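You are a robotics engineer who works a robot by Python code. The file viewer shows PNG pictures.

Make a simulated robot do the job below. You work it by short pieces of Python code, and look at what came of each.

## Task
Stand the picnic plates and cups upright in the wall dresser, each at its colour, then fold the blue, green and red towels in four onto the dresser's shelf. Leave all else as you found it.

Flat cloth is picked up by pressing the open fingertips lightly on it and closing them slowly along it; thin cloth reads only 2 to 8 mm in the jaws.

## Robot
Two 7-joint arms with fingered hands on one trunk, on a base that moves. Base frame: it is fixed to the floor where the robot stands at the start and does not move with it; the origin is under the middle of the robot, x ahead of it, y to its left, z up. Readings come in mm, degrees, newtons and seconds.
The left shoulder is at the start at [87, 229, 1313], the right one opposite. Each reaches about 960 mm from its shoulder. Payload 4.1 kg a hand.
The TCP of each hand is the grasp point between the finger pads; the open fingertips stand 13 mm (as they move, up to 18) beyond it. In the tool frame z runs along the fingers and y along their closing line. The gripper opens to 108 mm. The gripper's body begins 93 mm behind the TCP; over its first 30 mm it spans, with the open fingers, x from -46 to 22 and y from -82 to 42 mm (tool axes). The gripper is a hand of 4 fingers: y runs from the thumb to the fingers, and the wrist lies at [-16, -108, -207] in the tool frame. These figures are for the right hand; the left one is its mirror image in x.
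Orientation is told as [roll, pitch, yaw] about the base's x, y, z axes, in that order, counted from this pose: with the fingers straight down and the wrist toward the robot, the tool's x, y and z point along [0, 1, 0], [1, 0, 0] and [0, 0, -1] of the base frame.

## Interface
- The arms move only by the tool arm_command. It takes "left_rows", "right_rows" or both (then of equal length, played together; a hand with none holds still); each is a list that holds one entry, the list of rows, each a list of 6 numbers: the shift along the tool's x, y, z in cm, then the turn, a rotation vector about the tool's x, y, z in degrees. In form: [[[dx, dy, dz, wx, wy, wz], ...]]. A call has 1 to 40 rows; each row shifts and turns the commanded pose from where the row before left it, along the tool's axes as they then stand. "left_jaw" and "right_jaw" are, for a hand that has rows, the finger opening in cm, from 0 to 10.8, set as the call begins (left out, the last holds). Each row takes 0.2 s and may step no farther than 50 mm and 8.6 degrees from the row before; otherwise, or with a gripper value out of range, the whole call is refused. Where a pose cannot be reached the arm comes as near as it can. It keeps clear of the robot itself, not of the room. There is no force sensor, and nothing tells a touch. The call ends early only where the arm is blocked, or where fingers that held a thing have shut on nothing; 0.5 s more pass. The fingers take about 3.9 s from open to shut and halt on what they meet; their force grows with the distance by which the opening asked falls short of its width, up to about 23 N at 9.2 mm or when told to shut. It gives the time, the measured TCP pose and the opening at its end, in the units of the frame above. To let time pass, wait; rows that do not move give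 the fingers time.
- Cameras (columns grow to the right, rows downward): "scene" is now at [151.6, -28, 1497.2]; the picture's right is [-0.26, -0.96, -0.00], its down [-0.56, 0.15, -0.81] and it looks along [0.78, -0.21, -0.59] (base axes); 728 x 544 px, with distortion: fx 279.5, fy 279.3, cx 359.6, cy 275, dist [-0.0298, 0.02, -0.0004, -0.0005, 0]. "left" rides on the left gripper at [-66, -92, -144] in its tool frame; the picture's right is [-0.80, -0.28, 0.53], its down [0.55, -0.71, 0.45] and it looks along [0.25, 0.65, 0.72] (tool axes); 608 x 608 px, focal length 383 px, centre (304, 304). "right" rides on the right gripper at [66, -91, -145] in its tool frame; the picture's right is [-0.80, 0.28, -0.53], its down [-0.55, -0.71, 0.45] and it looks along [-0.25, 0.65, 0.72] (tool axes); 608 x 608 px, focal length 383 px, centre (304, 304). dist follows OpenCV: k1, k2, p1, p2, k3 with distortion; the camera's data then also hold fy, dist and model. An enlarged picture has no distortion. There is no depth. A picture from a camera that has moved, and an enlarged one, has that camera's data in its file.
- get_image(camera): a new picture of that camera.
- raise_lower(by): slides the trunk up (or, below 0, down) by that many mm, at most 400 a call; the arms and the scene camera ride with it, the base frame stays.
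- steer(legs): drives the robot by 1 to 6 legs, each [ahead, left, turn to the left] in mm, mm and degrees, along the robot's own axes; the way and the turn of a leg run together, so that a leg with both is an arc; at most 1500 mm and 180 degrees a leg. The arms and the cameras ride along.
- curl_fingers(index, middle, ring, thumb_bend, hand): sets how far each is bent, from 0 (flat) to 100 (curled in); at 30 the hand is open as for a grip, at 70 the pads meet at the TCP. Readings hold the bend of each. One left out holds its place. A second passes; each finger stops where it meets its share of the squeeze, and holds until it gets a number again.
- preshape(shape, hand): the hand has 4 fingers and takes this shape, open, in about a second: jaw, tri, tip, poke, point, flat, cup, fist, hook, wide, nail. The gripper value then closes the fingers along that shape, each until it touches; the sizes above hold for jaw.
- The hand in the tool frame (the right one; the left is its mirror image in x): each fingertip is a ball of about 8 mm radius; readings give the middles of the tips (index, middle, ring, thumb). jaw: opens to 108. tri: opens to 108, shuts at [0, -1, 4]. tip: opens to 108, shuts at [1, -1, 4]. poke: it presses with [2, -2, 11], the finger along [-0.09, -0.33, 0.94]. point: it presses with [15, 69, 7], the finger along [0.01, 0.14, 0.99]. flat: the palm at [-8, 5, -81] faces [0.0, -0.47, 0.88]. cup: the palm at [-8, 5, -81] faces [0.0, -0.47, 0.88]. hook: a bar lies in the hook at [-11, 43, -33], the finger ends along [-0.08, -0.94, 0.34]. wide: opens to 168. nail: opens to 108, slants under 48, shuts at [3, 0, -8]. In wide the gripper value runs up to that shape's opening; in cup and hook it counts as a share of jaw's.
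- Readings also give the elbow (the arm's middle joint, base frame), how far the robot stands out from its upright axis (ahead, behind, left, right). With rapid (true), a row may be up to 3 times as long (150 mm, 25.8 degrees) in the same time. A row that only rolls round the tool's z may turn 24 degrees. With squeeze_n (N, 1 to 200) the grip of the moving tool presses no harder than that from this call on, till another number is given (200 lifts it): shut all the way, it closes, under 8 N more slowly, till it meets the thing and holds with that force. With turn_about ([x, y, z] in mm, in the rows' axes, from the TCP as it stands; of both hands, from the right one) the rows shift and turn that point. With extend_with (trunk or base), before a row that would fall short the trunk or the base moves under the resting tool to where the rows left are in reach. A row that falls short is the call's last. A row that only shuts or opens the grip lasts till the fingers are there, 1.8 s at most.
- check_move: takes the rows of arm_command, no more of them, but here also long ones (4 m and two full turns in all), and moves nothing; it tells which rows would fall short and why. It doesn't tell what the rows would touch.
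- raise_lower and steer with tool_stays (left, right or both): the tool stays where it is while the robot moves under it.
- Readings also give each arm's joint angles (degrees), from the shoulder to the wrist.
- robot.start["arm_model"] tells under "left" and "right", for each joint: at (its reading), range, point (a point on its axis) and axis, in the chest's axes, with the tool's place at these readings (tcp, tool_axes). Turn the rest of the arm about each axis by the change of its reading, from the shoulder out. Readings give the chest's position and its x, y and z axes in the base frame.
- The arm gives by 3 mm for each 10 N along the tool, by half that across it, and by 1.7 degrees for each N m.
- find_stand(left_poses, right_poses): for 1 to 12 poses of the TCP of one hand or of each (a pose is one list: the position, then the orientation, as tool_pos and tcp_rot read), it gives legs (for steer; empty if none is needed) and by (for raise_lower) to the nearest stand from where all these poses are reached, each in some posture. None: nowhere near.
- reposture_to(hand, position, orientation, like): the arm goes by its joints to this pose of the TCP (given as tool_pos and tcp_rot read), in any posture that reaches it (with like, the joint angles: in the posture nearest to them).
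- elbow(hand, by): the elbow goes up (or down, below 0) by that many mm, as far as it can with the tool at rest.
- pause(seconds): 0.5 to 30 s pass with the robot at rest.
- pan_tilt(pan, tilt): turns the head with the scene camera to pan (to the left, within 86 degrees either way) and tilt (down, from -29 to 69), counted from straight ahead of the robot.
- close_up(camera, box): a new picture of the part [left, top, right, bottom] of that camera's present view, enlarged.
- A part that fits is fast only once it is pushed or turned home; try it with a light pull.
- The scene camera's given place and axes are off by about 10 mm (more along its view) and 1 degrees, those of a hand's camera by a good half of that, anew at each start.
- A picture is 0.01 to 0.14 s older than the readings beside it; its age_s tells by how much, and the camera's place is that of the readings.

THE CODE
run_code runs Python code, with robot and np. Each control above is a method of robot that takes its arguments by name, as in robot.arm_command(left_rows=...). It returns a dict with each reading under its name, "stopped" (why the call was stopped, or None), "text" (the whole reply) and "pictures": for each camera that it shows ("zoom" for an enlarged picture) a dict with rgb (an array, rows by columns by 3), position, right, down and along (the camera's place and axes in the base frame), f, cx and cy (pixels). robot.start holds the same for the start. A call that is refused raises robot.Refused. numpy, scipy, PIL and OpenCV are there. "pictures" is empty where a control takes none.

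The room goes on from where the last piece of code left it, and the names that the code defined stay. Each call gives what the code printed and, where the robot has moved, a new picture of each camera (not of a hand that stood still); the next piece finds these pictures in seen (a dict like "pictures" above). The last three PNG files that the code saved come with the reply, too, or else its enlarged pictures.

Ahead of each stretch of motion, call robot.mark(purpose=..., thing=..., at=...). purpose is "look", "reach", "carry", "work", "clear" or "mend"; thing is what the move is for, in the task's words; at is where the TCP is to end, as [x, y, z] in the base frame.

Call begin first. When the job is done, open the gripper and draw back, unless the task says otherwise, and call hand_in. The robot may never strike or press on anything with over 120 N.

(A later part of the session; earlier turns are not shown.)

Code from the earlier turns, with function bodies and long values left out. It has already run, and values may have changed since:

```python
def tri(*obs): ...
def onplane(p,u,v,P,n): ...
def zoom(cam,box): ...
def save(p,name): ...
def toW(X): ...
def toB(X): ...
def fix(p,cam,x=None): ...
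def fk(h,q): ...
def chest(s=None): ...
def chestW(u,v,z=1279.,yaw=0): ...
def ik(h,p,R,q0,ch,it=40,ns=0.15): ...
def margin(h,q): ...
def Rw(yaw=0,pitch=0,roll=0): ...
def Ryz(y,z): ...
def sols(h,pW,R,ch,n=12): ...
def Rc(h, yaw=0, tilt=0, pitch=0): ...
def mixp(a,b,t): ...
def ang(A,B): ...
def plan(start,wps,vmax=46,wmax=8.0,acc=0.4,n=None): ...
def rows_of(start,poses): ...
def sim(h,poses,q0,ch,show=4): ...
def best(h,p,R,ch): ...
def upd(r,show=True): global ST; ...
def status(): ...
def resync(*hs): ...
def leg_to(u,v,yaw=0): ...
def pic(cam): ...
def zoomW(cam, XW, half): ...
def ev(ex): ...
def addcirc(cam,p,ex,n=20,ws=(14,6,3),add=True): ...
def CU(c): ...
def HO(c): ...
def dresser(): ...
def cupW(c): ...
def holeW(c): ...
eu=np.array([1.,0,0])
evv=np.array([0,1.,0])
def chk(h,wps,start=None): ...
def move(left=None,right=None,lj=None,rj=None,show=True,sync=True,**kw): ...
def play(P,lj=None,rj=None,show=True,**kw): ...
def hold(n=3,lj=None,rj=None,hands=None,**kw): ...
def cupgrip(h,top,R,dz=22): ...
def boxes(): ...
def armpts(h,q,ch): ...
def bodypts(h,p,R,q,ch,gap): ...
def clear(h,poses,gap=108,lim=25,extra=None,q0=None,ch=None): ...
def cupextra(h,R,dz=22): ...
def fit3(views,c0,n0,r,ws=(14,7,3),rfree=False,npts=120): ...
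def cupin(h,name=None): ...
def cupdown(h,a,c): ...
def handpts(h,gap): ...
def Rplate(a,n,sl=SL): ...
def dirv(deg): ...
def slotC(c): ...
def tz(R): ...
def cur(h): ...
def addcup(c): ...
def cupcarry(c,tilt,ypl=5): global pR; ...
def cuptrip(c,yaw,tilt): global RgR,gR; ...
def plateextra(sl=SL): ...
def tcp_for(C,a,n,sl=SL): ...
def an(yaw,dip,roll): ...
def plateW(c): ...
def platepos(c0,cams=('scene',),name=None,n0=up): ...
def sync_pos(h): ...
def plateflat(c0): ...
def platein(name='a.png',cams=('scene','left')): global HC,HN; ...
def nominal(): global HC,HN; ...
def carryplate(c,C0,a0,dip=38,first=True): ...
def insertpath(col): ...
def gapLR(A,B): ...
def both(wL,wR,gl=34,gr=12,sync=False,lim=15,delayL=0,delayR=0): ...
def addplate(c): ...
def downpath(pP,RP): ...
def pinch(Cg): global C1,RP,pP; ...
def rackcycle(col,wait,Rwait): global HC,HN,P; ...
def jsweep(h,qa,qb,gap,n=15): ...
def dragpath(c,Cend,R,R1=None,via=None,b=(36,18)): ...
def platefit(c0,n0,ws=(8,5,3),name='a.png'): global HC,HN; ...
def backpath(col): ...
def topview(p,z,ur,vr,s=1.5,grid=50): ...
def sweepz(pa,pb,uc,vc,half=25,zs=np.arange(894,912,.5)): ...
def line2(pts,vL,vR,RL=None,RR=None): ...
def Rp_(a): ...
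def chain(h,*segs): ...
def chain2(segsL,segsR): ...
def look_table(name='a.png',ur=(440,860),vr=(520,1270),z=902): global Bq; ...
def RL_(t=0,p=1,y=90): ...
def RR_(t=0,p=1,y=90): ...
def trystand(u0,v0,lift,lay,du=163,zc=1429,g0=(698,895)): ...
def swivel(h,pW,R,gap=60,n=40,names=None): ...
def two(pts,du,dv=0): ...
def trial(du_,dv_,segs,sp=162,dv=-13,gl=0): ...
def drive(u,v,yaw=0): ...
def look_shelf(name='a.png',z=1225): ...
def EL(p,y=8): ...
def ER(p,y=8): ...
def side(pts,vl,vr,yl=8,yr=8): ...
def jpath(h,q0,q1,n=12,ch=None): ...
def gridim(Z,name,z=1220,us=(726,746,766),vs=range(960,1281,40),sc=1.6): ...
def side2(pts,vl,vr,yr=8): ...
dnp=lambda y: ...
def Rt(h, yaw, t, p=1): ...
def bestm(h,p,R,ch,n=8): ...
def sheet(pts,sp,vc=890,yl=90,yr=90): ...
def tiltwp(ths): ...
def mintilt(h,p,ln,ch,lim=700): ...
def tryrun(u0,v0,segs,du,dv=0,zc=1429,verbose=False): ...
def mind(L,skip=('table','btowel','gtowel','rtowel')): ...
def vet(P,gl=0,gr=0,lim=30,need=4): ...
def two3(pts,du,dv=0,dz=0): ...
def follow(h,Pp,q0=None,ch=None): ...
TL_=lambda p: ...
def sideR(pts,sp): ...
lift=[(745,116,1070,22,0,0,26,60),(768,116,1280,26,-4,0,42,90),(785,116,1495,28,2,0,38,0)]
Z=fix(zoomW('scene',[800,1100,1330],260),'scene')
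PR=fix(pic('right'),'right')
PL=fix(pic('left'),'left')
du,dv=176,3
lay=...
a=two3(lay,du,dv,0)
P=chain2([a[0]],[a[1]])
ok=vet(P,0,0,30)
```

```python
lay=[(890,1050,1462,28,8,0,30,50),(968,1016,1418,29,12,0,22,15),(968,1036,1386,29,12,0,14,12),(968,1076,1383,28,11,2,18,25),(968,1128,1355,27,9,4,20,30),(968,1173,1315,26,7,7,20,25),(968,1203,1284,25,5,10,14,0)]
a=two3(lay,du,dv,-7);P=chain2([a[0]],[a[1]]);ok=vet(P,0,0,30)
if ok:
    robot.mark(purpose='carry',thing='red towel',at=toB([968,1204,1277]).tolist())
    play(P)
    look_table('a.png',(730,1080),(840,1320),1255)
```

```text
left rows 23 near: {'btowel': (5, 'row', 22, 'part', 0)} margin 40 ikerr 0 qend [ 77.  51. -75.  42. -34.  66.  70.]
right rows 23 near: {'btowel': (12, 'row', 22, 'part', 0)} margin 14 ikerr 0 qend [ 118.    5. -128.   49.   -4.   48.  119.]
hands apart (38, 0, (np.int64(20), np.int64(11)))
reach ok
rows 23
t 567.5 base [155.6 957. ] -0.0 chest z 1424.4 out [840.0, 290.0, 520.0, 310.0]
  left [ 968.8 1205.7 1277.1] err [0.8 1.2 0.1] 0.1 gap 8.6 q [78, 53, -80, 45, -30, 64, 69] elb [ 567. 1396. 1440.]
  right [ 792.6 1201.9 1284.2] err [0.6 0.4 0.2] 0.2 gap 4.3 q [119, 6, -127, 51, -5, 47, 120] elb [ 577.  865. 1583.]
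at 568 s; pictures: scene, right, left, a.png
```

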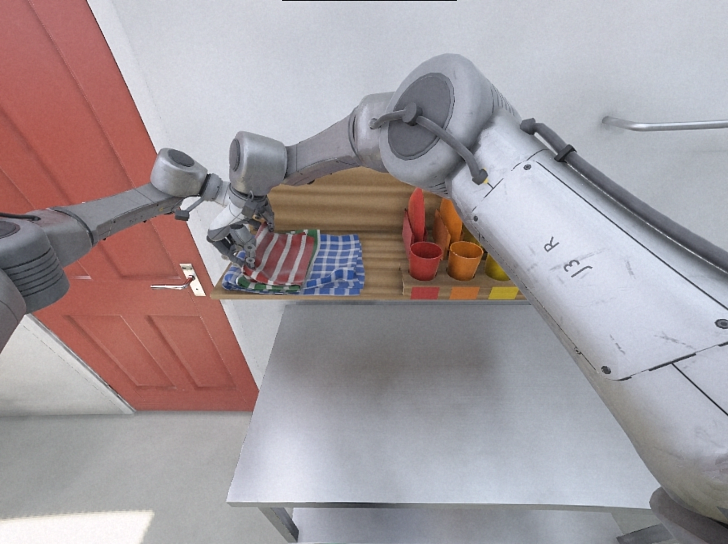

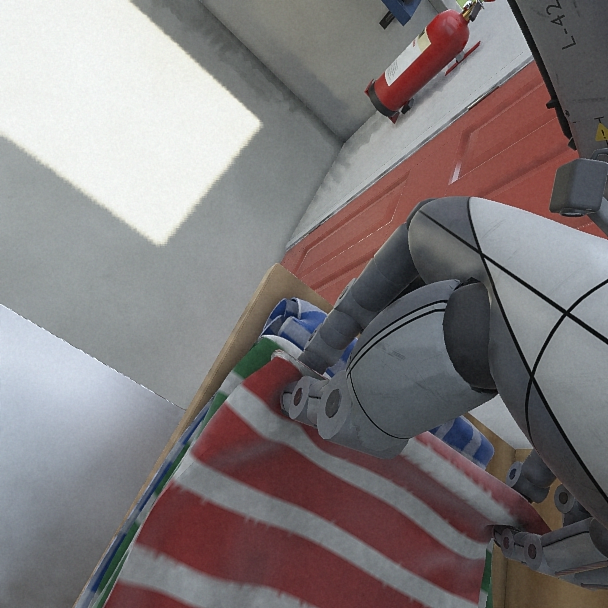

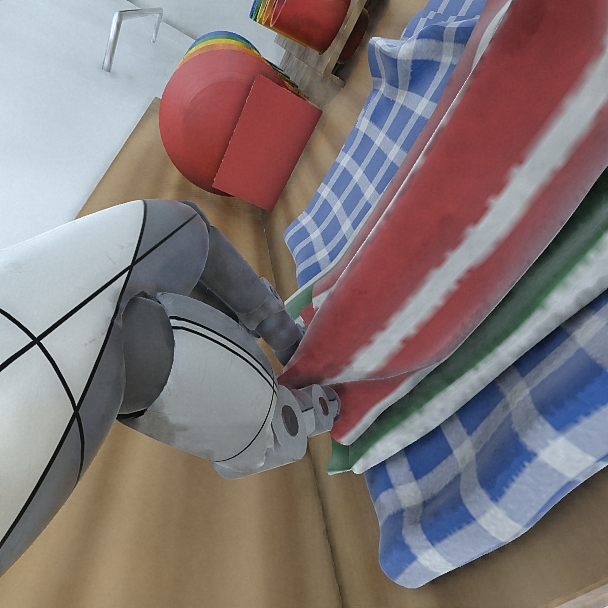

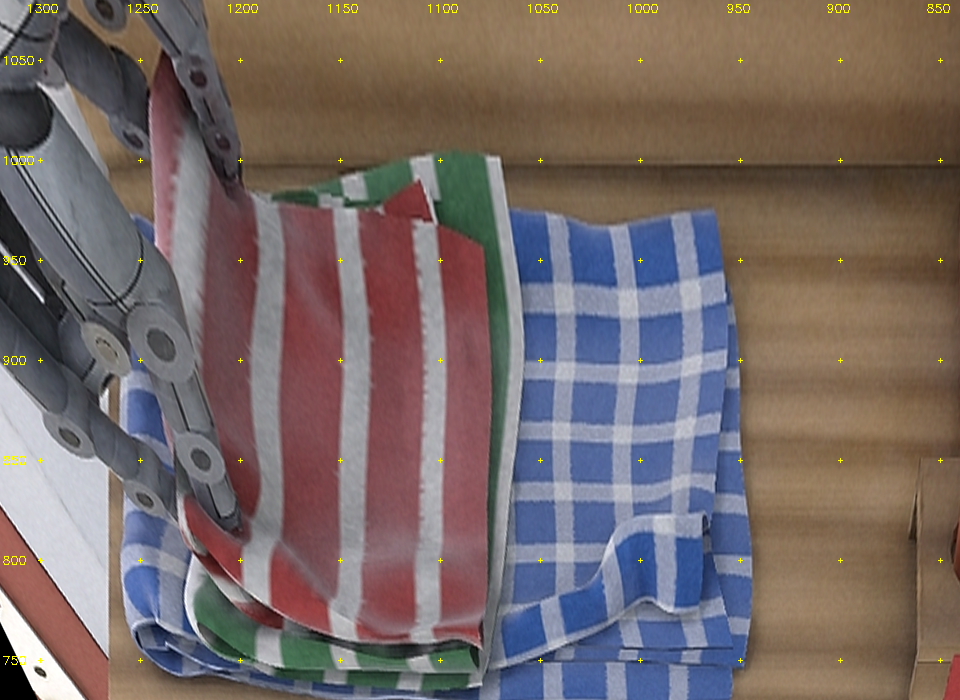

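```python
wl=[([968,1244,1278],RL_(25,11),5.5,5),([962,1250,1335],RL_(26,9),20,20)]
wr=[([792,1232,1284],RR_(5,-9),4.5,5),([786,1236,1335],RR_(5,-7),20,20)]
wl2=[([880,1275,1400],RL_(26,6),0,70),([690,1300,1380],RL_(20,6),0,0)]
wr2=[([690,1150,1400],RR_(5,1),0,70),([610,760,1330],RR_(8,4),0,0)]
P=chain2([wl,wl2],[wr,wr2]);ok=vet(P,70,70,40)
if ok:
    robot.mark(purpose='clear',thing='red towel',at=toB([690,1300,1380]).tolist())
    play(P,lj=75,rj=75)
    look_table('a.png',(730,1080),(840,1320),1255)
    save(zoomW('scene',[880,1110,1250],220),'b.png');save(zoomW('scene',[900,640,1290],300),'c.png')
```

```text
left rows 25 near: {'btowel': (3, 'row', 2, 'part', 12)} margin 37 ikerr 0 qend [ 74.  99. -72. 101. -35.  61.  89.]
right rows 25 near: {'btowel': (7, 'row', 6, 'part', 0)} margin 20 ikerr 0 qend [ 106.   91. -109.  122.  -40.   43.  112.]
hands apart (54, 0, (np.int64(20), np.int64(11)))
reach ok
rows 25
t 574.3 base [155.6 957. ] -0.0 chest z 1424.4 out [560.0, 290.0, 670.0, 650.0]
  left [ 690.2 1300.1 1380.2] err [0.2 0.1 0.2] 0.4 gap 76.8 q [78, 100, -77, 101, -34, 60, 87] elb [ 323. 1548. 1544.]
  right [ 609.   759.7 1329.5] err [-1.  -0.3 -0.5] 0.2 gap 76.4 q [104, 91, -106, 122, -42, 43, 114] elb [ 380.  384. 1581.]
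at 574 s; pictures: scene, right, left, a.png, b.png, c.png
```

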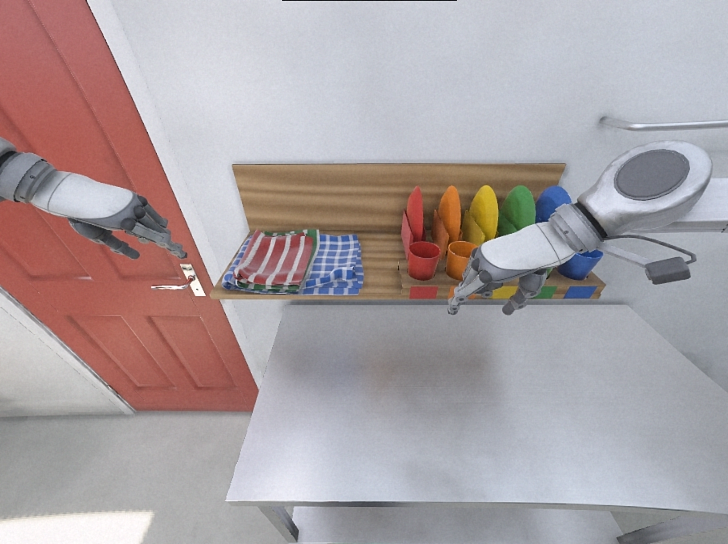

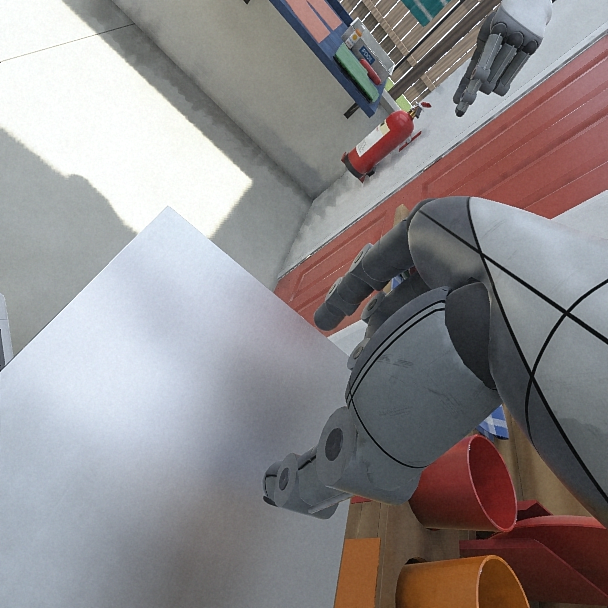

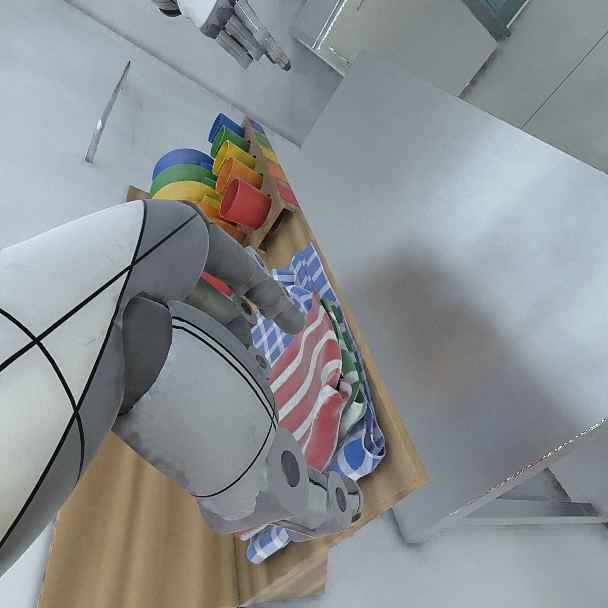

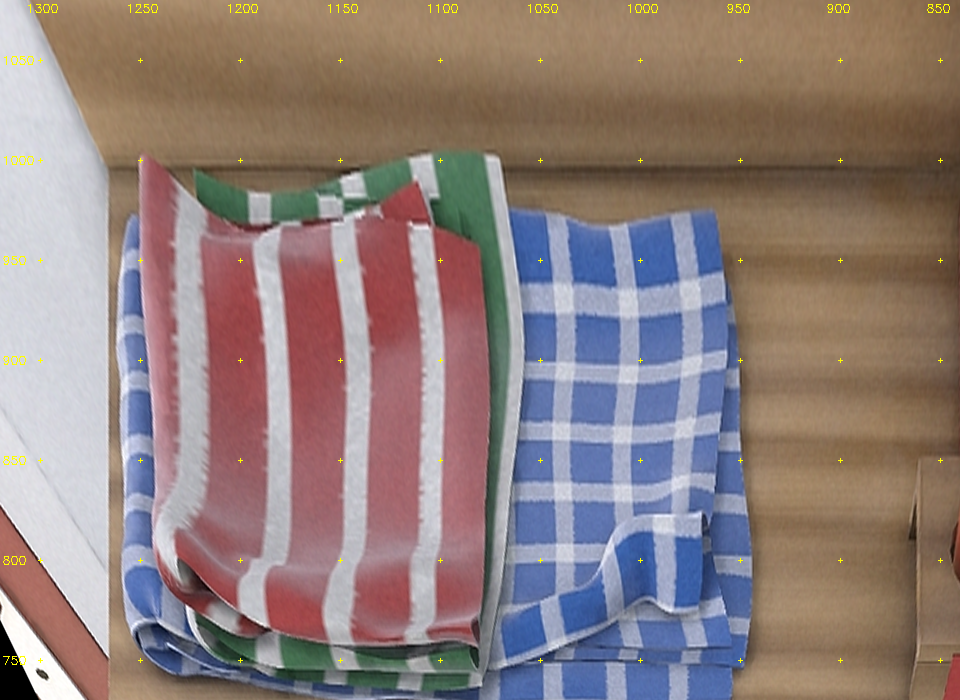

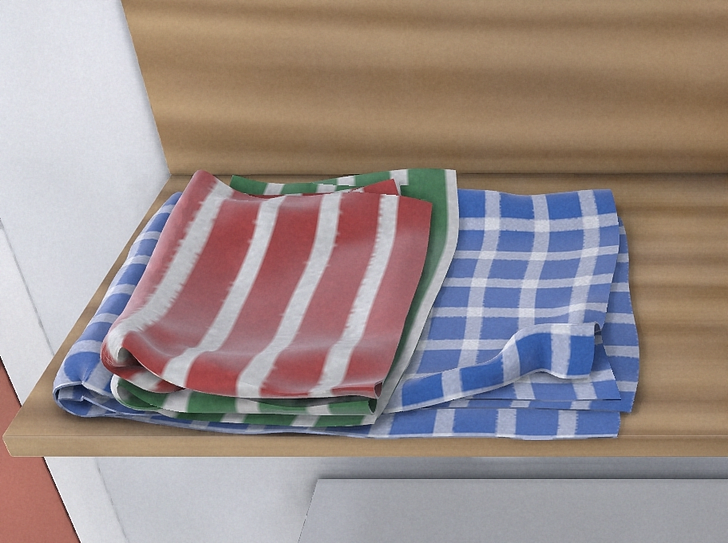

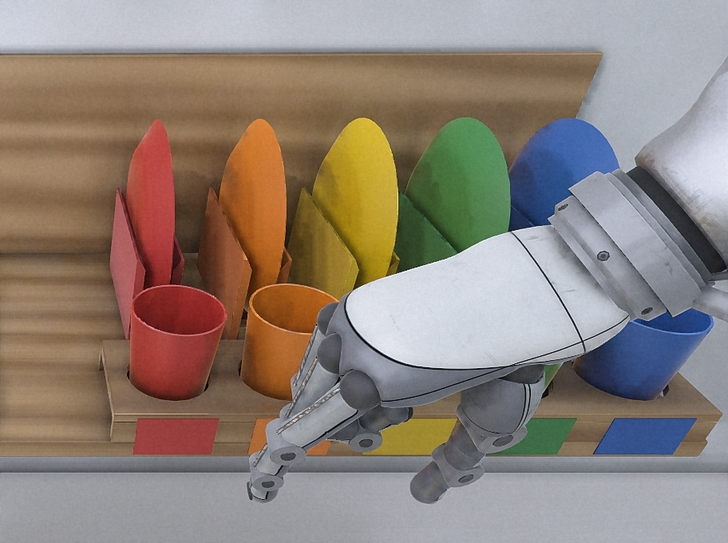

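```python
save(zoomW('scene',[800,1150,1255],110),'a.png');save(zoom('left',[120,90,330,300]),'b.png');save(zoom('left',[240,250,440,450]),'c.png');status()
```

```text
t 574.3 base [155.6 957. ] -0.0 chest z 1424.4 out [560.0, 290.0, 670.0, 650.0]
  left [ 690.2 1300.1 1380.2] err [0.2 0.1 0.2] 0.4 gap 76.8 q [78, 100, -77, 101, -34, 60, 87] elb [ 323. 1548. 1544.]
  right [ 609.   759.7 1329.5] err [-1.  -0.3 -0.5] 0.2 gap 76.4 q [104, 91, -106, 122, -42, 43, 114] elb [ 380.  384. 1581.]
at 574 s; pictures: a.png, b.png, c.png
```

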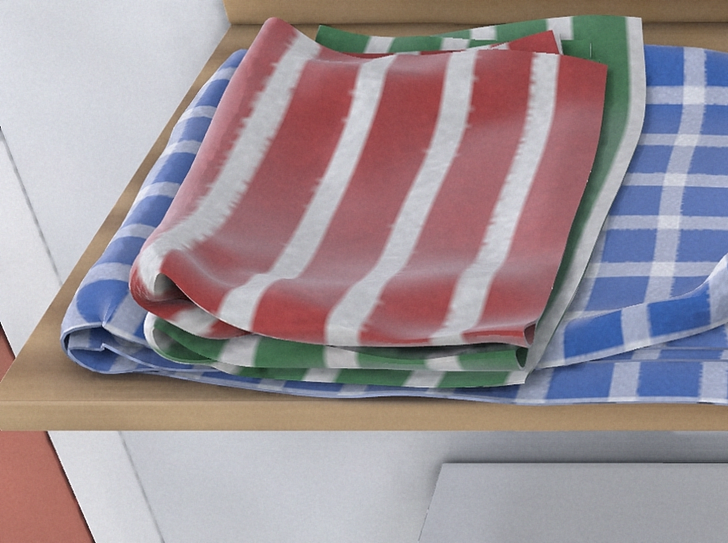

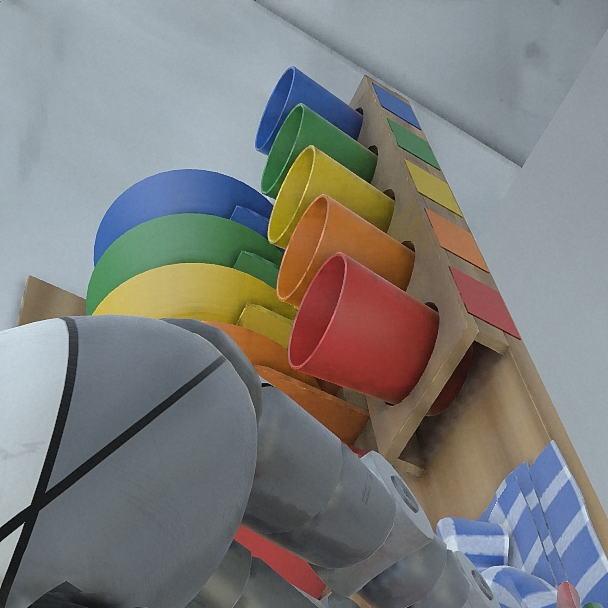

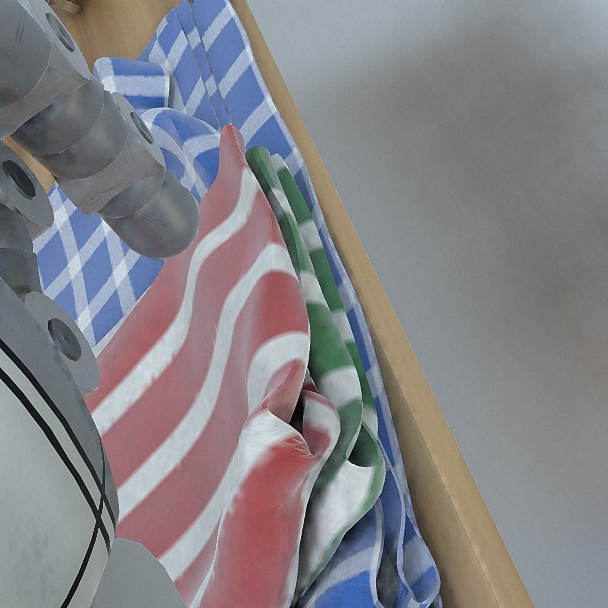

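Request:
hand_in()

```text
Handed in.
```

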